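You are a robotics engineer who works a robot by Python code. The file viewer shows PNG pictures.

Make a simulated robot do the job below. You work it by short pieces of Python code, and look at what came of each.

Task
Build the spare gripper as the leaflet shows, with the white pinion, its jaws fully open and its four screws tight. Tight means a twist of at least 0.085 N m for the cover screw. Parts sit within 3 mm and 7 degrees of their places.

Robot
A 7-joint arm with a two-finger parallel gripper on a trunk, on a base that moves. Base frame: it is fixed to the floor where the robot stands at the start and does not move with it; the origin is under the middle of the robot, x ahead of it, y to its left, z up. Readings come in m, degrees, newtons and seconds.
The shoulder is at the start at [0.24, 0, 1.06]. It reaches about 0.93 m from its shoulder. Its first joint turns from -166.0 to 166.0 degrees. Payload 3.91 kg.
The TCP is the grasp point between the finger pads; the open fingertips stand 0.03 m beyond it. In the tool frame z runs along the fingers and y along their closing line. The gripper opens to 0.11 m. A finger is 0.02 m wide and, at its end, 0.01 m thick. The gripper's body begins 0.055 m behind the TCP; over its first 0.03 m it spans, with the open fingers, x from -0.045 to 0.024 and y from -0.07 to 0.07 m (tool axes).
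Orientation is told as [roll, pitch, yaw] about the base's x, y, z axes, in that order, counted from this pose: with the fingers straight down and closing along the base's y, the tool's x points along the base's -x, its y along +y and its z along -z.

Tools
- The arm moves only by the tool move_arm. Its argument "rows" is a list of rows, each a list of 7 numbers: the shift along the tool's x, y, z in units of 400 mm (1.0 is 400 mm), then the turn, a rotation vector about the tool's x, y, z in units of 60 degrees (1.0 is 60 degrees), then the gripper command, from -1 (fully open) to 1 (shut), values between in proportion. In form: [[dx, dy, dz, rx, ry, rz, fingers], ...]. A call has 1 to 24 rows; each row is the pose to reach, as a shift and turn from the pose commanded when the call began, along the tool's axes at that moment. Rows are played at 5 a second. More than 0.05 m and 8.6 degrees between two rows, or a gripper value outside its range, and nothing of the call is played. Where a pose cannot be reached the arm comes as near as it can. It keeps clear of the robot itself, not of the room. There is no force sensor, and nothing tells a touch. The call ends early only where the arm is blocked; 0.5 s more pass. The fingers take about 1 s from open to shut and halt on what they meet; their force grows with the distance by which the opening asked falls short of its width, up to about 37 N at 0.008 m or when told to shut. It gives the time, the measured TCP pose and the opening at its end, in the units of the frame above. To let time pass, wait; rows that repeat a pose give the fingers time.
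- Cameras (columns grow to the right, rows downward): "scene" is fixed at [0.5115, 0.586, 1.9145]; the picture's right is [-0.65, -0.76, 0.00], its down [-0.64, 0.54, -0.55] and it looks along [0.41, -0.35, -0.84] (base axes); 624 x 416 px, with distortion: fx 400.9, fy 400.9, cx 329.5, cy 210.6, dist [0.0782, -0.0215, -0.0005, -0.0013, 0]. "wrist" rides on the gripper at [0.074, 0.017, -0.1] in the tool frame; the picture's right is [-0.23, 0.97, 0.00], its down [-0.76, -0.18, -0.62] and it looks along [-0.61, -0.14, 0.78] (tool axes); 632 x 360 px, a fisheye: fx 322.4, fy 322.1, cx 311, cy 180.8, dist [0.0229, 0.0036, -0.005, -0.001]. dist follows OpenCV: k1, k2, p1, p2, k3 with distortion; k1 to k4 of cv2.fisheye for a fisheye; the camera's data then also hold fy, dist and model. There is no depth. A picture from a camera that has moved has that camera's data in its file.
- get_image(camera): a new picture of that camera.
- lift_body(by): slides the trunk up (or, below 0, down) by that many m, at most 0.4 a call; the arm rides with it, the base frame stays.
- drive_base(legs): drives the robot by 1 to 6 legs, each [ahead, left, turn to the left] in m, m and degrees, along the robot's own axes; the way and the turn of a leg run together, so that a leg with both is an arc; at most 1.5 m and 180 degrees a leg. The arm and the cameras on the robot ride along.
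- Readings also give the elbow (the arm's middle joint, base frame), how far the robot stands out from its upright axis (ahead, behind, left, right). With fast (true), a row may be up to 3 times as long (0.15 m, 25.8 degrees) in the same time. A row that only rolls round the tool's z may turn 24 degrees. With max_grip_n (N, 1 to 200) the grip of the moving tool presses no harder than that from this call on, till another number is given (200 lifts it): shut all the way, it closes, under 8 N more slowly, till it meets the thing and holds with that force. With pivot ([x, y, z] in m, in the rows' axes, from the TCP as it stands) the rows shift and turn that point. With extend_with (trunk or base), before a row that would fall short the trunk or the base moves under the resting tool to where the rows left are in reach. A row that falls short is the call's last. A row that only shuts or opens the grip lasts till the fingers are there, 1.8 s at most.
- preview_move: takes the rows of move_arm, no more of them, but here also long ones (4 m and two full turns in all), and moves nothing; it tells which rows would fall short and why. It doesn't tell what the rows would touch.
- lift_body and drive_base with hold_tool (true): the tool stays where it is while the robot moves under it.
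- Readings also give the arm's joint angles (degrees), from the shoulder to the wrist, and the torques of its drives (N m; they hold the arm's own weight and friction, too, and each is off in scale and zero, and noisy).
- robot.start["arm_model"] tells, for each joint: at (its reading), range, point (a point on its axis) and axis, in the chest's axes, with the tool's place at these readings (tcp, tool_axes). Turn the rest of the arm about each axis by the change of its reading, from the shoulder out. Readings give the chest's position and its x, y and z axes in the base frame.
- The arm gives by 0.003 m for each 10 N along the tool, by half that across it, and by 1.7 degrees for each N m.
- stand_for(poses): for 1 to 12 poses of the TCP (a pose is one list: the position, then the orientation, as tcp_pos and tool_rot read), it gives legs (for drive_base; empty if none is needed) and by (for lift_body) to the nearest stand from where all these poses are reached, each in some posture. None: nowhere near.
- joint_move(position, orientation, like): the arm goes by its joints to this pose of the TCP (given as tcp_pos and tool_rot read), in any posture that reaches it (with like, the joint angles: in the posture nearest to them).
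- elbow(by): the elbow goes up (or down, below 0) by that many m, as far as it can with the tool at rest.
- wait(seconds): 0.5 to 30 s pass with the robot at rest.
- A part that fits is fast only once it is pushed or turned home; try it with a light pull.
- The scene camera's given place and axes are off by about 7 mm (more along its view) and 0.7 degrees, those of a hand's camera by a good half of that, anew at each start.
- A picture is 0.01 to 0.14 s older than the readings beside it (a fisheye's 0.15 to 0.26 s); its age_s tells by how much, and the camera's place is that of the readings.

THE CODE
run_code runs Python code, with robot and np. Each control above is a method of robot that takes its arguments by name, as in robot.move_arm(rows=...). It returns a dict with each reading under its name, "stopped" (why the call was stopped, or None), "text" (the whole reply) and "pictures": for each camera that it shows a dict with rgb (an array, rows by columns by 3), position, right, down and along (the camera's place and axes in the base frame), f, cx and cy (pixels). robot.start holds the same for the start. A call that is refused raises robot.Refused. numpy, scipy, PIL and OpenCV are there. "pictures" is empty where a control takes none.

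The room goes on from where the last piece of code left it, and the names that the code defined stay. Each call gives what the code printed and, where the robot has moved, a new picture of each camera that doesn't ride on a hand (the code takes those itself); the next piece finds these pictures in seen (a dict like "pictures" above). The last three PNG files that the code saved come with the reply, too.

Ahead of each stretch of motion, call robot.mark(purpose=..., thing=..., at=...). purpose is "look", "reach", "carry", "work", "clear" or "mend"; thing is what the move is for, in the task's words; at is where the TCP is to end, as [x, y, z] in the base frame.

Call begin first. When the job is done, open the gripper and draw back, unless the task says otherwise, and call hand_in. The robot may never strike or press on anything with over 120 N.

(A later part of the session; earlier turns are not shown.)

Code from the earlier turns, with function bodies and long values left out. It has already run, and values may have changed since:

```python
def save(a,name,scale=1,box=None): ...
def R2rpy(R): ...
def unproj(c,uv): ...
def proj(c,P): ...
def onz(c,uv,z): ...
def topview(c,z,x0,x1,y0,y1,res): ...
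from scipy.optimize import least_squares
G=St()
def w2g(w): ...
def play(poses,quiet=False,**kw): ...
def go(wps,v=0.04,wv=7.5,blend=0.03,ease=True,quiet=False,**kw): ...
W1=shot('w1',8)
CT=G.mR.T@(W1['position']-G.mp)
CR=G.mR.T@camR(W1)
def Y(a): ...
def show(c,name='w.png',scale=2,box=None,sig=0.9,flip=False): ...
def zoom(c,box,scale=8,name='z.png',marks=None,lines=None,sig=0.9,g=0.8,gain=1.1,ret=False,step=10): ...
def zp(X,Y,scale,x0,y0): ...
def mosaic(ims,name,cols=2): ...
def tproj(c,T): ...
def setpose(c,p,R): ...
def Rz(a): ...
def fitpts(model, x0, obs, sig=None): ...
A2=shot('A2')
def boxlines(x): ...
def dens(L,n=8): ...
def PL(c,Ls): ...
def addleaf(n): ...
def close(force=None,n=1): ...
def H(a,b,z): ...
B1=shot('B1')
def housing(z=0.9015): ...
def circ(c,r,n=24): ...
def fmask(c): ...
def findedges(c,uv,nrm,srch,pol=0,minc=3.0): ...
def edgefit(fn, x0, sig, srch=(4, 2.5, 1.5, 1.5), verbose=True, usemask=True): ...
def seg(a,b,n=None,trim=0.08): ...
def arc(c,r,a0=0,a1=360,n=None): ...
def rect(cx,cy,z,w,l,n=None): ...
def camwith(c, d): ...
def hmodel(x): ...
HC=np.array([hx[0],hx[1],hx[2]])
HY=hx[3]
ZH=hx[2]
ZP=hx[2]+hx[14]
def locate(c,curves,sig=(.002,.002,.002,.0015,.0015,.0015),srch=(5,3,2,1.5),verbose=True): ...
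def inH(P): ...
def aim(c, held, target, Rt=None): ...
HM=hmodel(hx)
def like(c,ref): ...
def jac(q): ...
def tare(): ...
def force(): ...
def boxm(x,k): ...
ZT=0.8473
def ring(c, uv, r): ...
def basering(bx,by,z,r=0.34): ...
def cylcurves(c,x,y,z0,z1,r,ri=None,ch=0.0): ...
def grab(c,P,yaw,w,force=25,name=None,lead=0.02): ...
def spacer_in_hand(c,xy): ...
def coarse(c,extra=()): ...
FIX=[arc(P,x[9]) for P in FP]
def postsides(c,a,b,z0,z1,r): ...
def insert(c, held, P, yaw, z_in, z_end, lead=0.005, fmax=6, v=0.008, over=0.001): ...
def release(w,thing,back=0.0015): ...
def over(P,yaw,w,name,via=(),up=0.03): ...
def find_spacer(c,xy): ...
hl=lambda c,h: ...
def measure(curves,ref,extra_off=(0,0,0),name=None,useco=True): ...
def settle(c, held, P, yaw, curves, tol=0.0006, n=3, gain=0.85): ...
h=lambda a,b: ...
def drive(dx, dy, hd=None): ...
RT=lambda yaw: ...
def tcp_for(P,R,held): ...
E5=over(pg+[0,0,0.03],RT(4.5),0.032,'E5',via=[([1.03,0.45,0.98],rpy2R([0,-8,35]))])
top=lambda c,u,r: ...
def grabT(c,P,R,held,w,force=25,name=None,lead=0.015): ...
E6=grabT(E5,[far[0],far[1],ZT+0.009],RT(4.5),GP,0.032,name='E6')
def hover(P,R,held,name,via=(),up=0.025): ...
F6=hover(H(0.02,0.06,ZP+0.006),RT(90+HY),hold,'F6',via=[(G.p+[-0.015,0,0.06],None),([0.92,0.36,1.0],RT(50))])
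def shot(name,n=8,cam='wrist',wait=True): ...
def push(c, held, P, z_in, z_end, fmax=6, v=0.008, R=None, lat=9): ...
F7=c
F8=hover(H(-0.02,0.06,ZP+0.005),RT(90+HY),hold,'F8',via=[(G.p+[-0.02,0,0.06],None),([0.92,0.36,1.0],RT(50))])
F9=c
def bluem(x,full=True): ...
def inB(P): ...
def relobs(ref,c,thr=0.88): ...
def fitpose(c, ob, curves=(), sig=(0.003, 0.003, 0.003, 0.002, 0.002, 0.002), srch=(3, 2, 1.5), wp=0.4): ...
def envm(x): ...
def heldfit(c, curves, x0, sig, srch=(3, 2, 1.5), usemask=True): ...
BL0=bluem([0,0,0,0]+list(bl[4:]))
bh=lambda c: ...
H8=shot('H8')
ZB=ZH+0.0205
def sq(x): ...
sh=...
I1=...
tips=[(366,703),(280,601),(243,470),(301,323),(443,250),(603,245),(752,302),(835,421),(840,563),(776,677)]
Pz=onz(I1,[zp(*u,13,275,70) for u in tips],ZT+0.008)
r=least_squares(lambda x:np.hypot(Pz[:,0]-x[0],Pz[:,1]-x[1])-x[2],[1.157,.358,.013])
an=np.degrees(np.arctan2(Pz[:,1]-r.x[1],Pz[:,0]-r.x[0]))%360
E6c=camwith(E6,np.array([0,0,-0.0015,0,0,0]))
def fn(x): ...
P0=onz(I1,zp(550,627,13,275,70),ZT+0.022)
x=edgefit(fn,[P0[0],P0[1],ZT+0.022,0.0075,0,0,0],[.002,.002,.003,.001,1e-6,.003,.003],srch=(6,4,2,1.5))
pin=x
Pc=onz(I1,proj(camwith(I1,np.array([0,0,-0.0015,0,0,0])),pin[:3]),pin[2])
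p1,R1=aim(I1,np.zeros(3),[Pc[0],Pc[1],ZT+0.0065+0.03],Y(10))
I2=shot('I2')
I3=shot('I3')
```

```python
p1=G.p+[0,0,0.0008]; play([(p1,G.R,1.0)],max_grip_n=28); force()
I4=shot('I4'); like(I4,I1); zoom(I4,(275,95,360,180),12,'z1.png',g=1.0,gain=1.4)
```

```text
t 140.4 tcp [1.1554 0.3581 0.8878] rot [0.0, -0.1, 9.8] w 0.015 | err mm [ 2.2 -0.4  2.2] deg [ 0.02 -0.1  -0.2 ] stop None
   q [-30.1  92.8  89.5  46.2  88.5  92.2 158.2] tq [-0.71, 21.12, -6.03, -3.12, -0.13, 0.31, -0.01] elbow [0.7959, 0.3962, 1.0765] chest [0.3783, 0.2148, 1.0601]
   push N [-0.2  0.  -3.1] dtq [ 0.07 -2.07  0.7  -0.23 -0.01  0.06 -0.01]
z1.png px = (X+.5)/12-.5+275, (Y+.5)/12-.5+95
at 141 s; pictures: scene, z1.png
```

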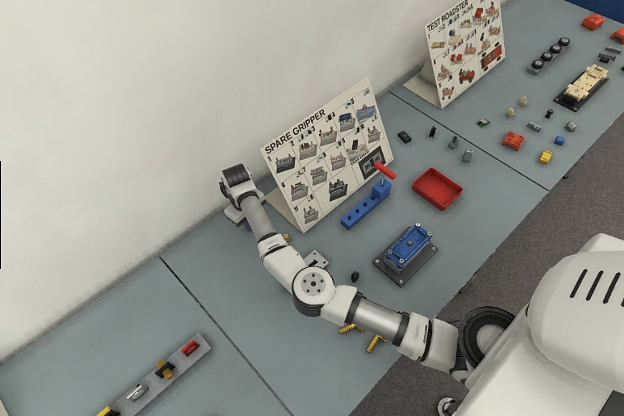

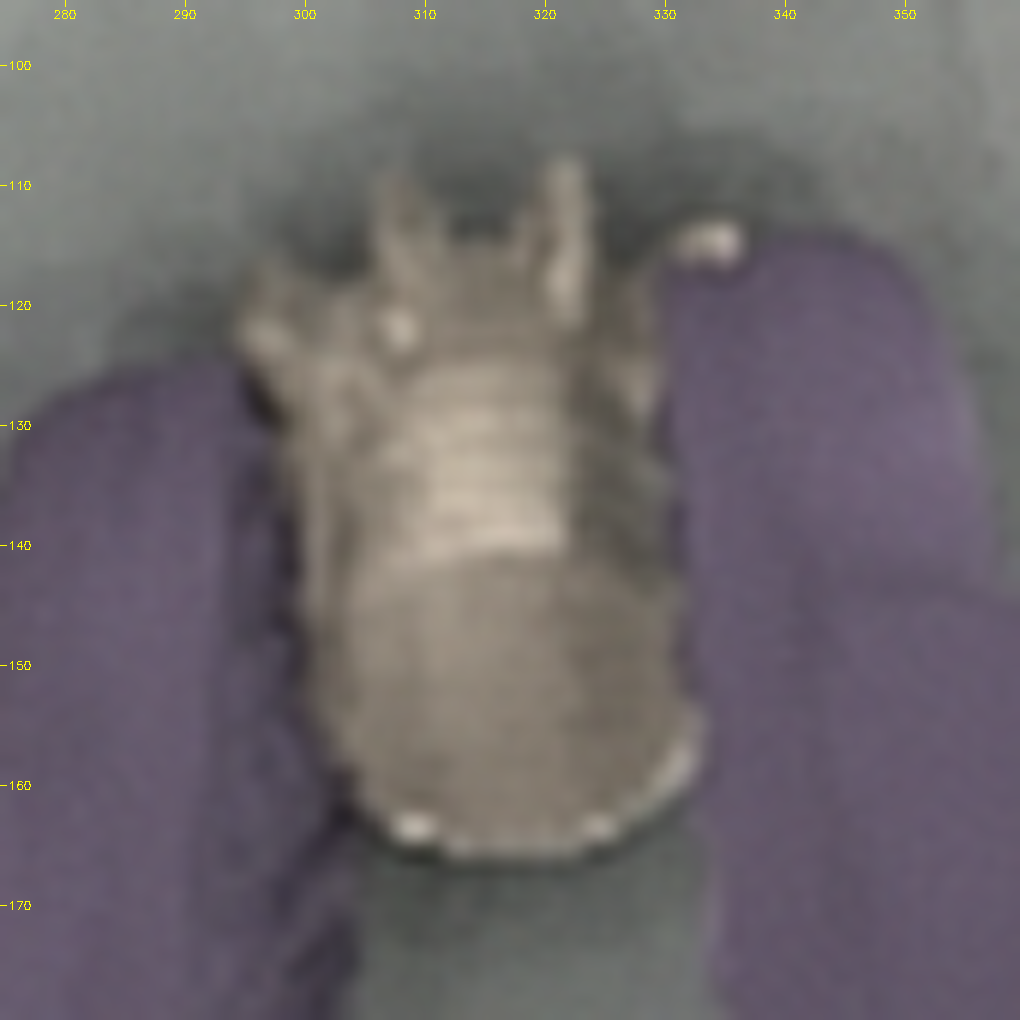

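```python
def ontool(c,uv,zt):
    d=unproj(c,uv)@CR.T; t=(zt-CT[2])/d[:,2]; return (CT+d*t[:,None]).squeeze()
def fn(x): return [(I4,tproj(I4,arc((x[0],x[1],0.0175),x[2],120,240,14))),(I4,tproj(I4,arc((x[0],x[1],0.0175),x[2],-30,30,8)))]
x=edgefit(fn,[0,0,0.0077],[.002,.0005,.0003],srch=(3,2,1.5),usemask=False)
print('I3 hub centre',ontool(I3,(317.1,152.6),0.0175))
tt=ontool(I4,[zp(*u,12,275,95) for u in[(563,245),(400,240),(248,320)]],0.030); print(tt,np.hypot(tt[:,0]-x[0],tt[:,1]-x[1]),np.degrees(np.arctan2(tt[:,1]-x[1],tt[:,0]-x[0])))
hold=np.array([x[0],x[1],0.038])
zoom(I4,(275,95,360,180),9,'z1.png',g=1.0,gain=1.4,lines=[u for _,u in fn(x)])
ZS=ZH+0.0315
OFF=np.array([0.0027,0.0,-0.0005])
robot.mark(purpose='carry',thing='white pinion',at=list(H(0,0,ZB+0.038)))
J1=hover(H(0,0,ZS+0.007),12.5,hold,'J1',via=[(G.p+[-0.005,0.005,0.07],None),([0.95,0.33,1.0],None)],up=0.025)
BLU=[np.array([HC[0],HC[1],ZB])+l@Rz(HY).T for l in BL0[5:]]
POST=[arc(H(a*.02,b*.06,ZP-0.0003),0.0056) for a in(-1,1) for b in(-1,1)]
POSTI=[arc(H(a*.02,b*.06,ZP),0.003) for a in(-1,1) for b in(-1,1)]
coarse(J1); zoom(J1,(130,0,490,240),4.4,'z2.png',lines=[proj(J1,l) for l in BLU+POSTI+FIX])
```

```text
edgefit n=19 med 0.14 px
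  x [-0.0001  0.0002  0.0079] 
 sd [0.0001 0.0001 0.0001]
I3 hub centre [-0.0005  0.0001  0.0175]
[[ 0.0114  0.005   0.03  ]
 [ 0.013  -0.0011  0.03  ]
 [ 0.011  -0.0076  0.03  ]] [0.0124 0.0131 0.0136] [ 22.6145  -5.5598 -35.2912]
z1.png px = (X+.5)/9-.5+275, (Y+.5)/9-.5+95
t 145.0 tcp [0.7834 0.0691 0.9787] rot [0.0, 0.1, 12.1] w 0.0149 | err mm [ 2.  -1.9  1.7] deg [-0.02  0.1  -0.4 ] stop None
   q [-38.4 106.4  75.  131.2  67.9  90.   77.3] tq [-0.83, 11.9, -7.72, -5.55, -0.09, 0.14, 0.0] elbow [0.7565, 0.428, 1.1715] chest [0.3786, 0.2149, 1.06]
coarse 2 [-1.1117 -0.229   0.9588] [-0.2 -0.5  0.1  0.5]
z2.png px = (X+.5)/4.4-.5+130, (Y+.5)/4.4-.5+0
at 146 s; pictures: scene, z1.png, z2.png
```

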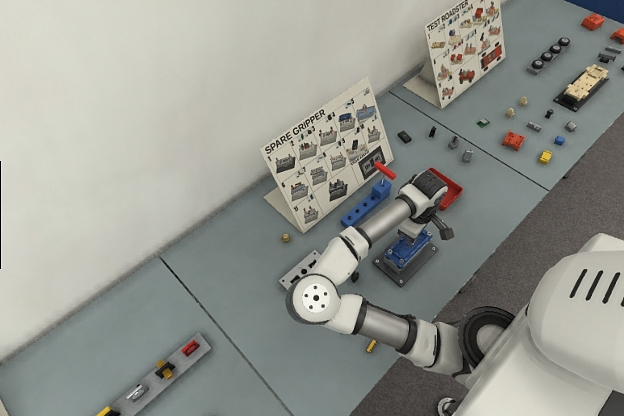

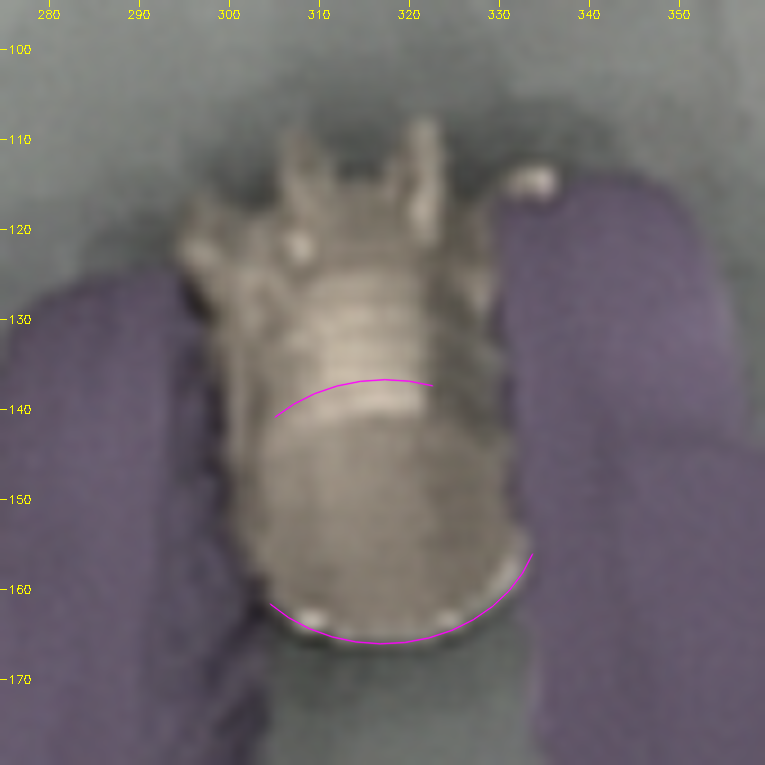

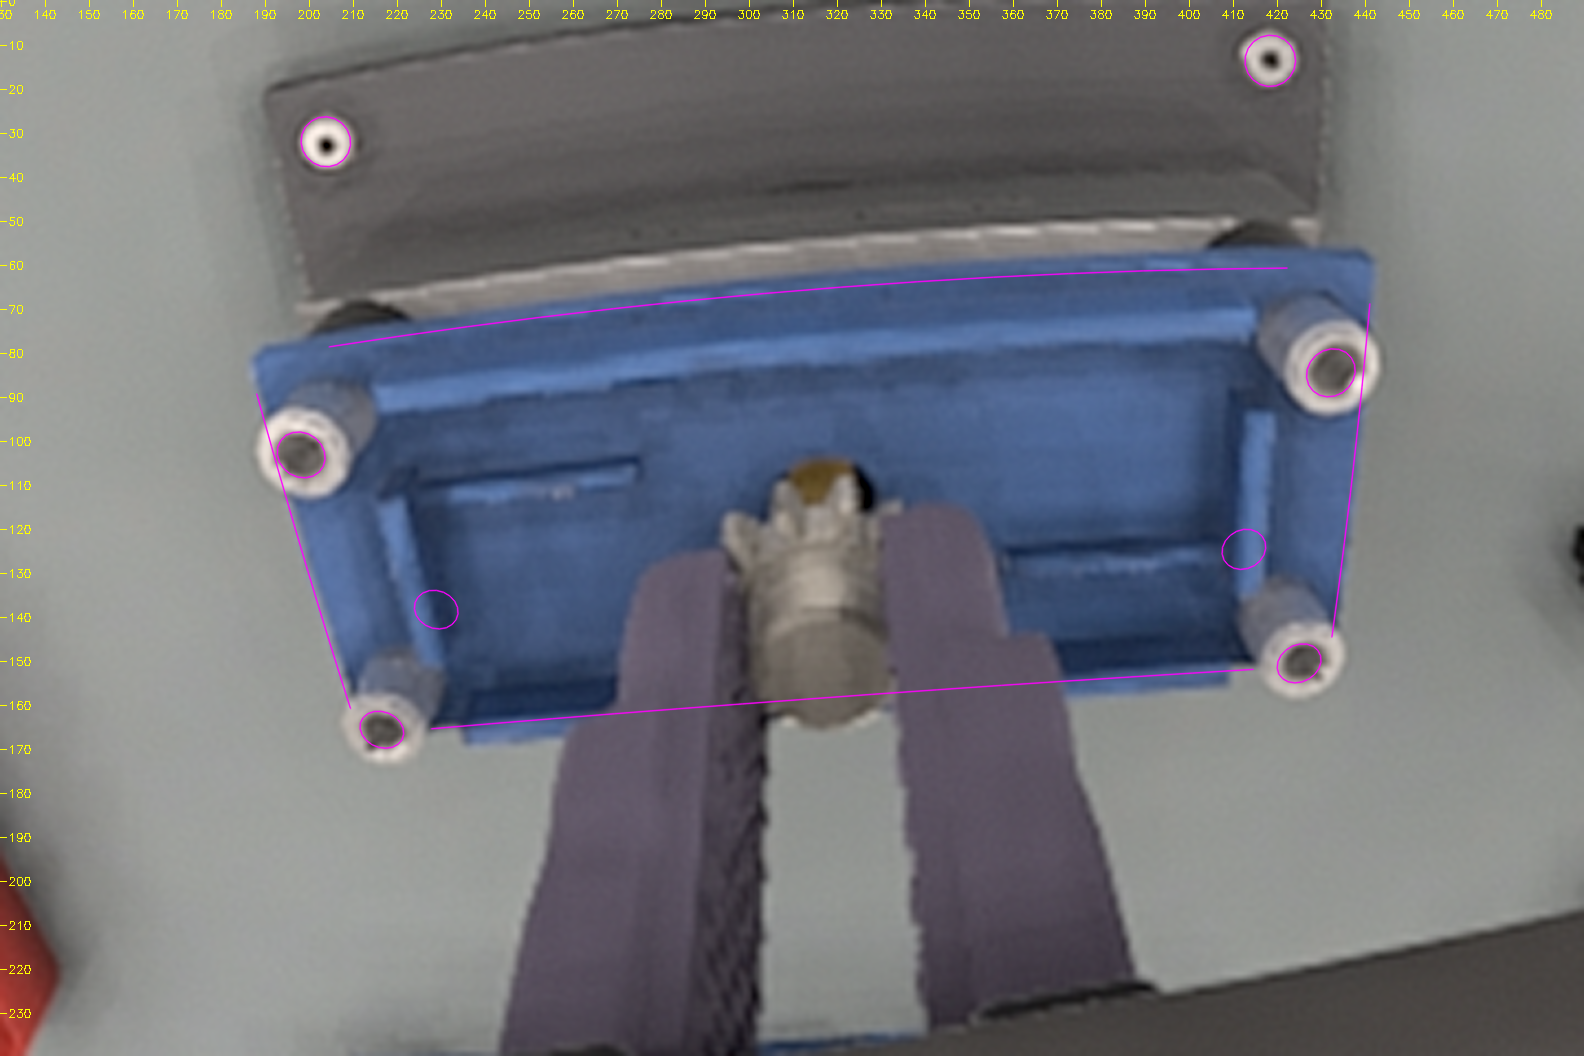

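```python
LA=POSTI+[FIX[0],FIX[1],HM[0][2:-2]]
locate(J1,LA,srch=(3,2,1.5)); print(inH(J1['p']+J1['R']@hold))
SC=H(0.0002,0,ZS)
c=settle(J1,hold,SC+[0,0,0.003],13.2,LA,tol=0.0005,n=2)
ok=push(c,hold,SC,ZS-0.003,None,fmax=4)
c=measure(LA,c,(0,0,0.001)); print(inH(c['p']+c['R']@hold)); force()
zoom(c,(260,80,380,190),8,'z1.png',g=1.0,gain=1.3)
```

```text
edgefit n=132 med 0.23 px
  x [ 0.0004 -0.0003 -0.0005  0.0007  0.002  -0.0031] 
 sd [0.0001 0.0001 0.0001 0.001  0.001  0.0006]
tool at [0.7834 0.0704 0.977 ] [ 0.0655  0.1056 12.3241] -cmd [ 2.  -0.5 -0.1] [ 0.04  0.12 -0.18] -tcp [ 0.1  1.3 -2. ]
[-0.0008 -0.0005  0.0389]
  off mm [-1.02 -0.46  4.44] deg [ 0.04  0.12 -0.88]
coarse 2 [-1.0179  1.2883  0.6761] [-0.1  0.1  0.1 -0.1]
tool at [0.7838 0.0723 0.9725] [-0.0212  0.0994 13.2237] -cmd [ 1.4  0.8 -0.1] [-0.    0.21 -0.15] -tcp [ 0.3  0.2 -1.6]
  off mm [-0.55  1.36 -0.03] deg [-0.04  0.09  0.02]
coarse 2 [-0.7612 -0.191   0.4244] [-0.   0.1  0.1 -0. ]
tool at [0.784  0.0709 0.9722] [ 0.0495  0.1193 13.2404] -cmd [ 1.2  0.5 -0.4] [ 0.02  0.34 -0.11] -tcp [ 1.4  1.1 -1.1]
  off mm [-0.42 -0.02 -0.29] deg [0.02 0.13 0.04]
   push N [ 4.7 -1.3 -9.2] dtq [-0.37 -0.42  2.55  0.06  1.08 -0.19  0.01]
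LOAD: stopping here
t 148.9 tcp [0.7813 0.0694 0.9739] rot [0.2, 0.2, 13.1] w 0.0149 | err mm [-2. -1.  7.] deg [ 0.15  0.45 -0.25] stop None
   q [-38.3 106.2  76.  131.4  68.6  89.5  76.3] tq [-1.06, 11.64, -5.11, -5.56, 0.94, 0.01, 0.01] elbow [0.7567, 0.431, 1.1686] chest [0.379, 0.2154, 1.06]
coarse 2 [-1.2389  0.1931  3.1669] [-0.4  0.   0.4  0.1]
tool at [0.7832 0.0707 0.9707] [ 0.1687  0.075  13.2317] -cmd [-0.1  0.2  3.8] [ 0.14  0.32 -0.12] -tcp [ 2.1  1.3 -3. ]
[-0.001  -0.0001  0.0327]
   push N [ 5.  -1.1 -9.2] dtq [-0.55 -0.76  2.48 -0.2   1.11 -0.14  0.02]
z1.png px = (X+.5)/8-.5+260, (Y+.5)/8-.5+80
at 149 s; pictures: scene, z1.png
```

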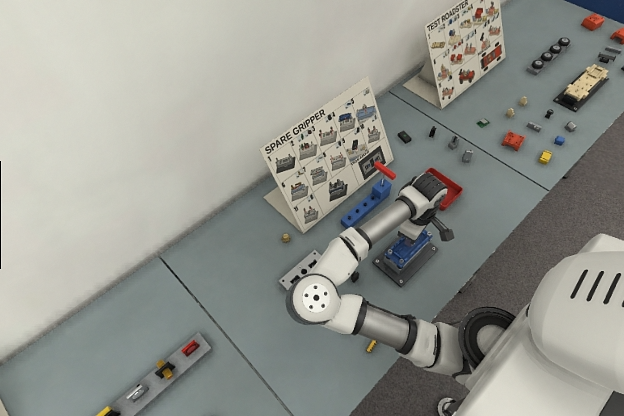

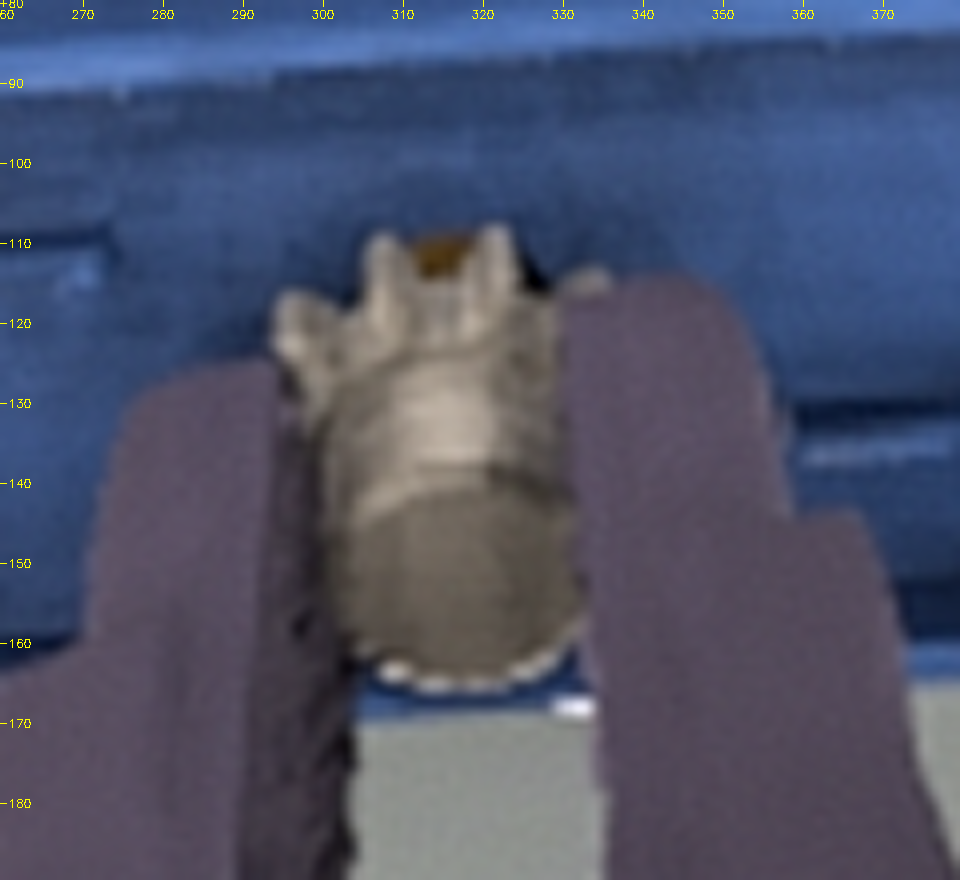

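```python
print(ontool(c,[zp(450,352,8,260,80),zp(380,368,8,260,80),zp(505,345,8,260,80)],0.030))
print('tips',ontool(c,[zp(384,280,8,260,80),zp(495,270,8,260,80),zp(283,335,8,260,80)],0.030))
print('tip bottoms',ontool(c,[zp(384,233,8,260,80),zp(495,224,8,260,80),zp(285,293,8,260,80)],0.038))
zoom(c,(285,100,345,175),13,'z1.png',g=1.3,gain=1.5,lines=[tproj(c,arc((hx_,0.0001,z_),r_,-180,180,40)) for hx_ in(-0.0005,) for z_,r_ in[(0.030,0.0077),(0.030,0.0136),(0.0175,0.0077)]]+[(tproj(c,arc((-0.0005,0.0001,0.038),0.0136,-90,90,40)),(0,255,0))])
```

```text
[[ 0.0076  0.0015  0.03  ]
 [ 0.0075 -0.0028  0.03  ]
 [ 0.0073  0.0047  0.03  ]]
tips [[ 0.0131 -0.0012  0.03  ]
 [ 0.0122  0.0052  0.03  ]
 [ 0.0109 -0.0078  0.03  ]]
tip bottoms [[ 0.0123 -0.0015  0.038 ]
 [ 0.0114  0.0052  0.038 ]
 [ 0.0098 -0.0083  0.038 ]]
z1.png px = (X+.5)/13-.5+285, (Y+.5)/13-.5+100
at 149 s; pictures: z1.png
```

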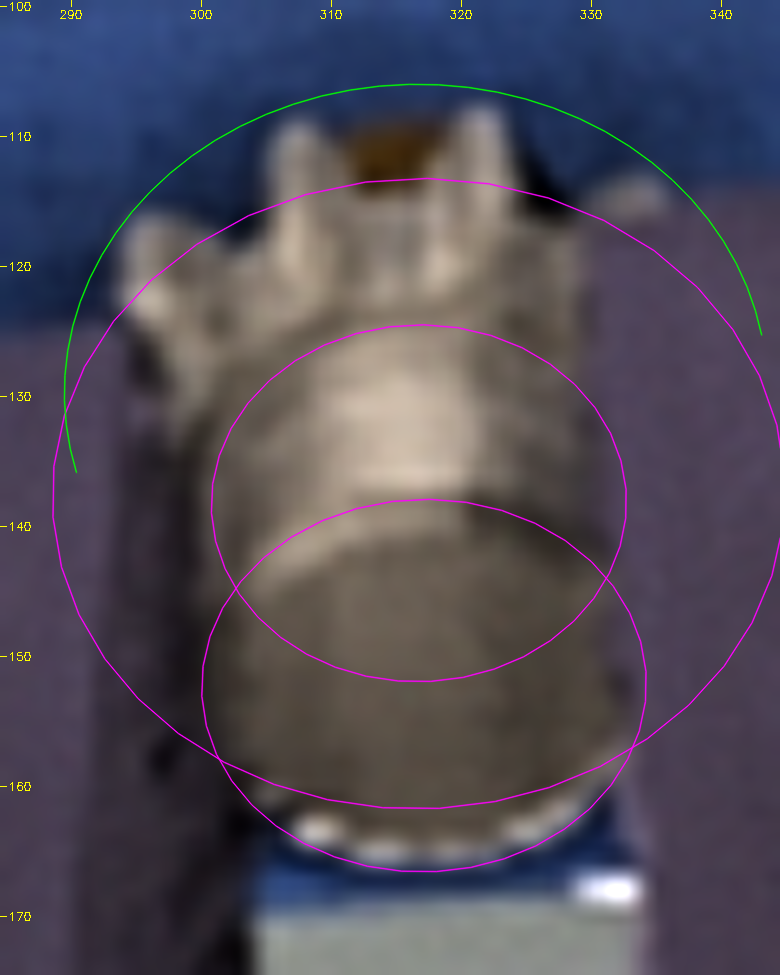

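```python
print(np.round(inH(F7['p']),4),np.round(inH(F9['p']),4))
def sq2(x):
    return [np.array([x[0],x[1],x[2]])+l@Rz(x[3]).T for l in rect(0,0,0,x[4],x[4],6)]
vs=[H8,F9,F8,F7]
sh2=edgefit(lambda x:[(c,proj(c,l)) for c in vs for l in sq2(x)],sh,[.002,.002,.003,5,.001],srch=(4,3,2,1.5)); print(inH(sh2[:3]),sh2[3]-HY)
ims=[]
for v_ in vs:
    u=proj(v_,sh2[:3])[0]; ims.append(zoom(v_,(u[0]-25,max(0,u[1]-30),u[0]+25,max(0,u[1]-30)+50),12,ret=True,lines=[proj(v_,l) for l in sq2(sh2)]))
mosaic(ims,'z1.png')
```

```text
[0.0194 0.0538 0.036 ] [-0.0203  0.0553  0.0354]
edgefit n=90 med 0.43 px
  x [0.7843 0.0719 0.9303 5.3117 0.0079] 
 sd [0.     0.0001 0.0001 0.5285 0.    ]
[0.0002 0.0007 0.0302] 0.8361855134909106
at 149 s; pictures: z1.png
```

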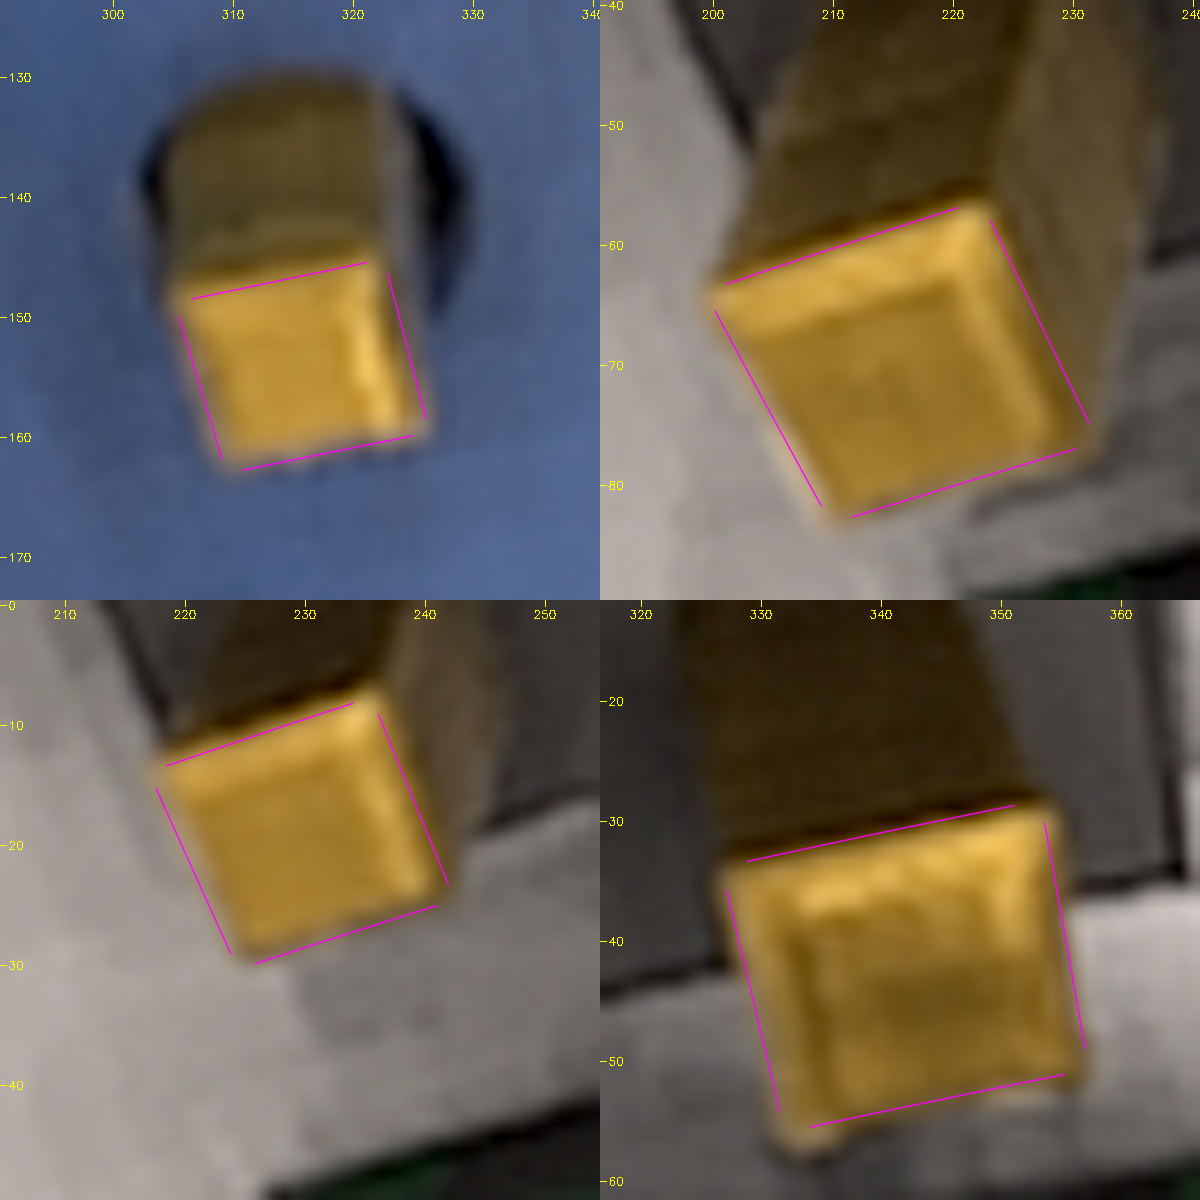

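```python
robot.mark(purpose='work',thing='white pinion',at=list(H(0,0,ZB+0.039)))
def twist(da,piv,dp=(0,0,0),step=5):
    n=max(1,int(np.ceil(abs(da)/step))); c0=G.p+G.R@piv; R0_=G.R.copy(); ps=[]
    for k in range(1,n+1):
        R=Rz(da*k/n)@R0_; ps.append((c0+np.array(dp)*k/n-R@piv,R,G.g))
    return play(ps,quiet=True)
piv=np.array([-0.0002,0.0001,0.038])
for i in range(6):
    twist(15,piv,(-0.0007,0,0.0005) if i==0 else (0,0,0),step=4); print('yaw',R2rpy(G.R)[2].round(1),'err',np.round((G.mp-G.p)*1e3,1)); F=force()
    if F[2]>-3.5: break
c=measure(POSTI+FIX,c,(0,0,0)); print(inH(c['p']+c['R']@hold))
zoom(c,(200,0,440,240),5,'z1.png',g=1.0,gain=1.3,lines=[proj(c,l) for l in POSTI+FIX])
```

```text
yaw 28.4 err [ 1.3 -0.4  1.8]
   push N [ 5.  -0.9 -0.2] dtq [-0.41  0.43 -0.06 -1.67  1.06 -0.09  0.  ]
coarse 1 [ 0.5967 -1.1554 -0.0701] [-0.  0.]
tool at [0.7841 0.07   0.9672] [ 0.4085  0.1104 28.2805] -cmd [ 1.5 -0.3 -0.2] [ 0.25  0.49 -0.07] -tcp [ 0.3 -0.1 -2. ]
[-0.0003 -0.0007  0.0292]
z1.png px = (X+.5)/5-.5+200, (Y+.5)/5-.5+0
at 151 s; pictures: scene, z1.png
```

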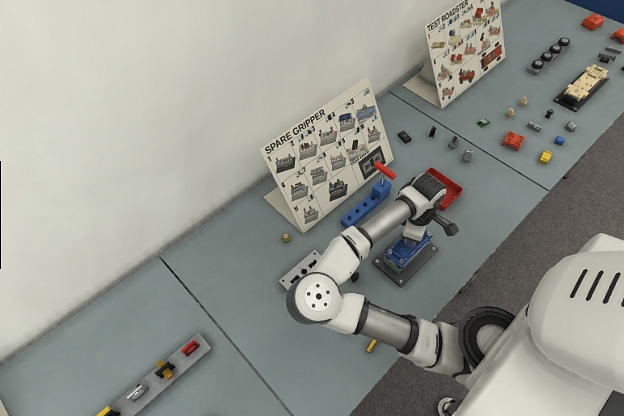

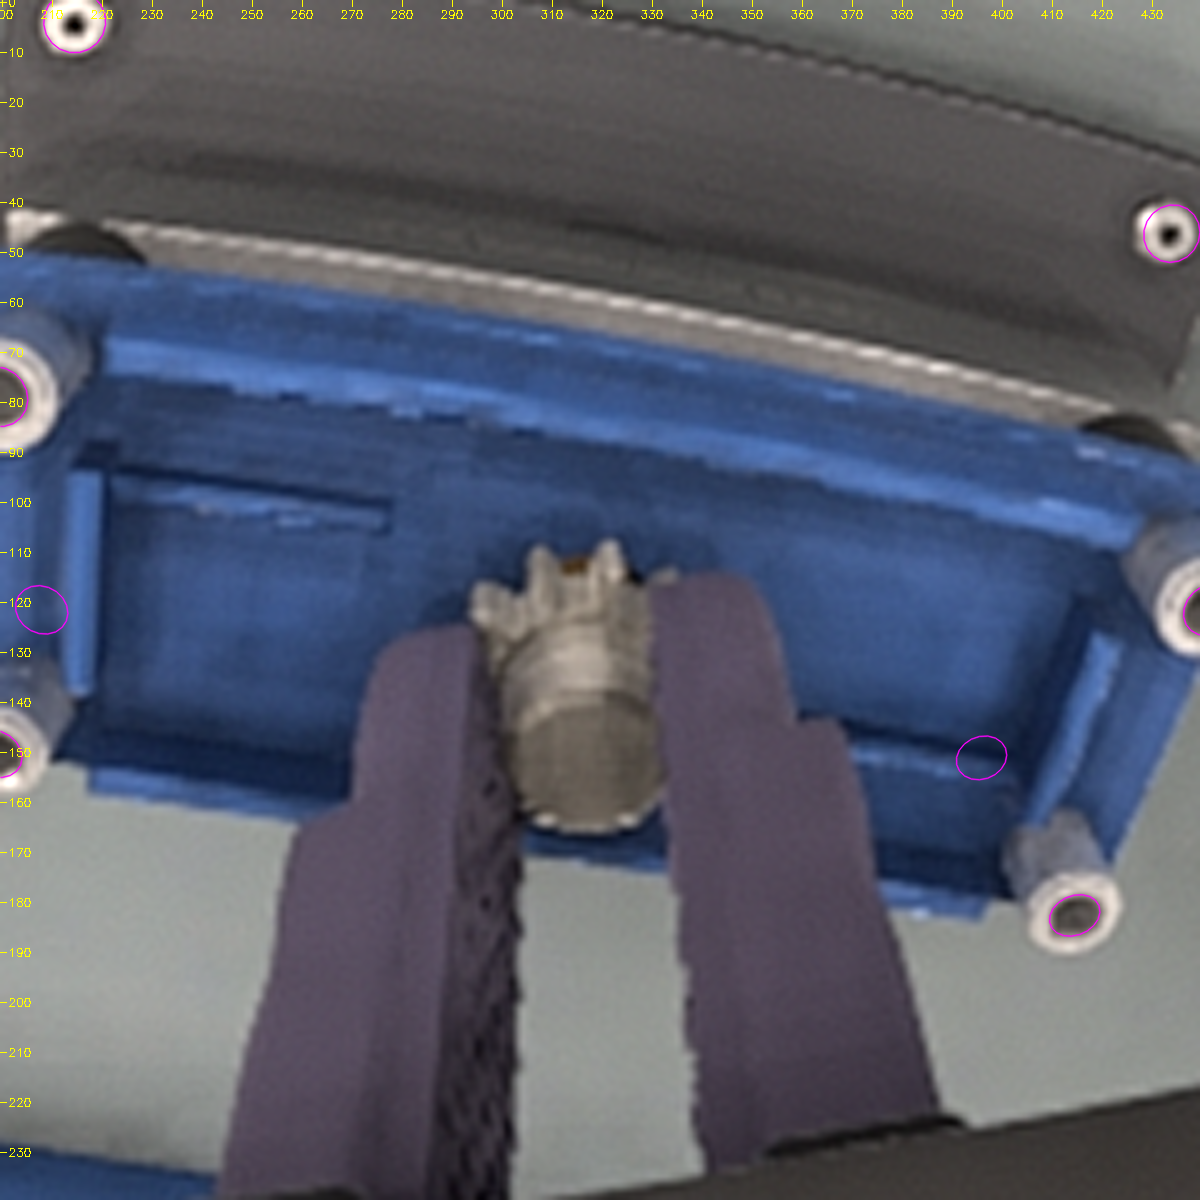

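```python
go([(G.p+[-0.0007,0.0002,-0.002],None),(G.p+[-0.0007,0.0002,-0.0115],None)],v=0.004,blend=0.001); force()
c=measure(POSTI+FIX,c,(0,0,0.003)); print(inH(c['p']+c['R']@hold)); J5=c
zoom(c,(170,0,470,240),5,'z1.png',g=1.0,gain=1.3,lines=[proj(c,l) for l in POSTI])
```

```text
t 152.2 tcp [0.7833 0.07   0.9613] rot [-0.2, -0.1, 28.2] w 0.0149 | err mm [ 1.4 -0.6  5.4] deg [-0.19  0.02 -0.15] stop None
   q [-38.7 107.8  78.4 132.2  69.3  86.4  61.6] tq [-2.46, 10.6, -3.16, -5.32, 0.74, 0.56, 0.08] elbow [0.7525, 0.4294, 1.1738] chest [0.38, 0.2152, 1.0601]
   push N [  4.7   1.7 -14.2] dtq [-1.77 -1.46  4.5   0.3   0.88  0.36  0.08]
coarse 1 [0.7865 0.2234 0.0318] [-0.  0.]
tool at [0.7839 0.0699 0.9599] [ 0.2617  0.0714 28.3861] -cmd [ 2.  -0.6  4. ] [0.14 0.39 0.03] -tcp [ 0.6 -0.2 -1.4]
[-0.0005 -0.0009  0.0219]
z1.png px = (X+.5)/5-.5+170, (Y+.5)/5-.5+0
at 153 s; pictures: scene, z1.png
```

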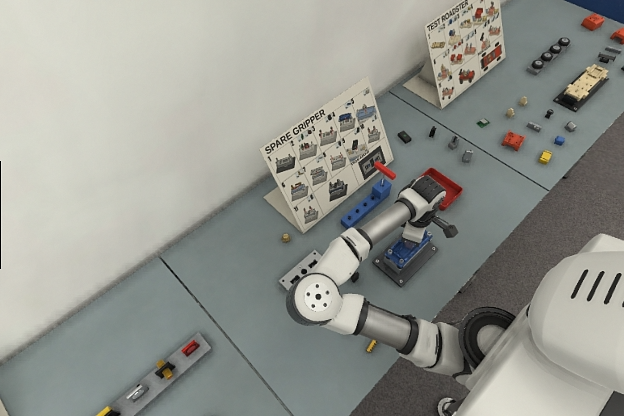

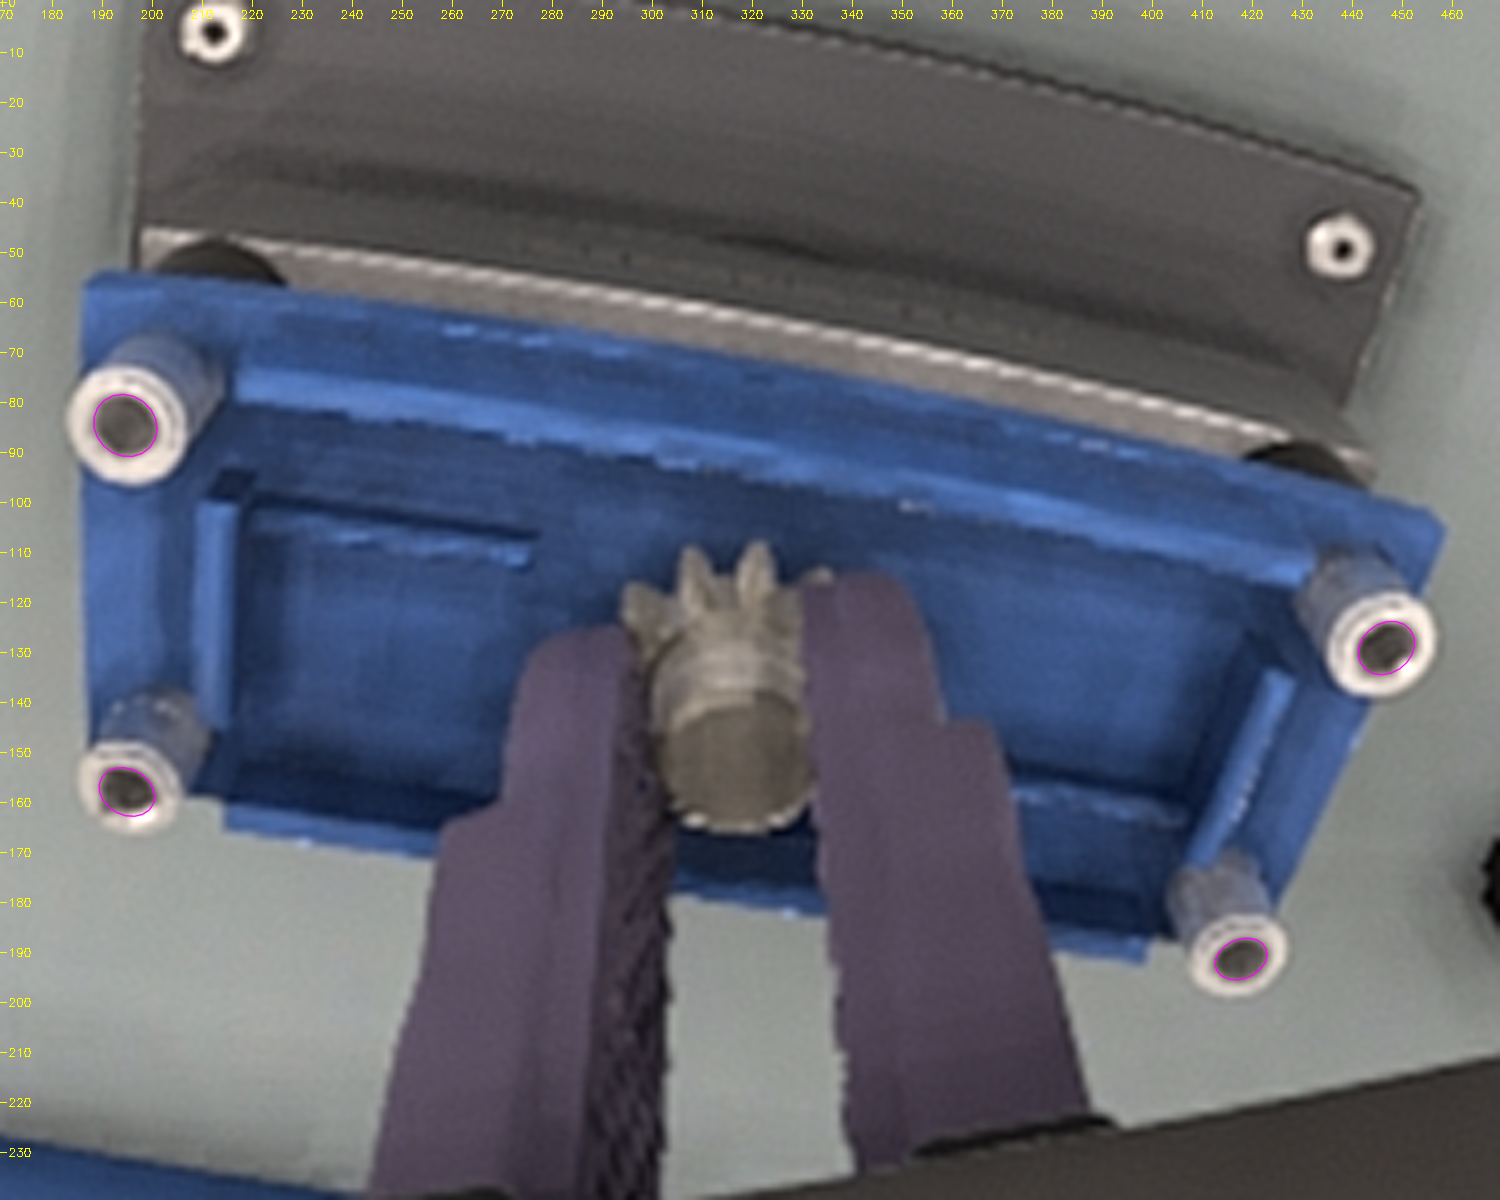

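```python
release(0.024,'white pinion',0.004)
robot.mark(purpose='reach',thing='rack',at=[0.715,0.30,0.9])
go([(G.p+[0,0,0.035],None,None,0.02),(G.p+[0.0,0.06,0.06],Y(60),w2g(0.03))],quiet=True)
J6=shot('J6',wait=False)
drive(0.17,0.08,4.3)
zoom(B1,(65,145,195,250),11,'z1.png'); zoom(F6,(375,140,485,215),12,'z2.png')
save(topview(W1,0.855,0.62,0.78,0.24,0.42,0.0002),'t1.png') if False else None
zoom(A2,(410,0,500,85),10,'z3.png')
```

```text
from [0.2407 0.2038] 4.341576586255415 leg [-0.0798 -0.1181] -0.04157658625541494
clock: 157.3
tcp_pos: [0.7146, 0.0045, 1.0213]
tool_rot: [0.0, 0.0, 59.9]
grip_width: 0.0301
joint angles: [-51.2, 109.8, 67.6, 131.6, 60.5, 92.4, 39.4]
joint torques: [-0.73, 11.13, -7.2, -6.68, -0.17, 0.17, 0.01]
elbow: [0.6266, 0.355, 1.1946]
trunk travel left (down, up): [-0.575, 0.108]
robot x, y, heading: [0.1753, 0.0796, 4.2]
stands out: [0.596, 0.34, 0.34, 0.34]
chest position: [0.3106, 0.0896, 1.0593]
chest axes: [[0.9971, 0.0756, 0.0], [-0.0756, 0.9971, 0.0003], [0.0, -0.0003, 1.0]]
t 157.3 tcp [0.7146 0.0045 1.0213] rot [0.0, 0.0, 59.9] w 0.0301 | err mm [ 2.4 -1.2  1.4] deg [-0.    0.   -0.09] stop None
   q [-51.2 109.8  67.6 131.6  60.5  92.4  39.4] tq [-0.73, 11.13, -7.2, -6.68, -0.17, 0.17, 0.01] elbow [0.6266, 0.355, 1.1946] chest [0.3106, 0.0896, 1.0593]
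z1.png px = (X+.5)/11-.5+65, (Y+.5)/11-.5+145
z2.png px = (X+.5)/12-.5+375, (Y+.5)/12-.5+140
z3.png px = (X+.5)/10-.5+410, (Y+.5)/10-.5+0
at 157 s; pictures: scene, z1.png, z2.png, z3.png
```

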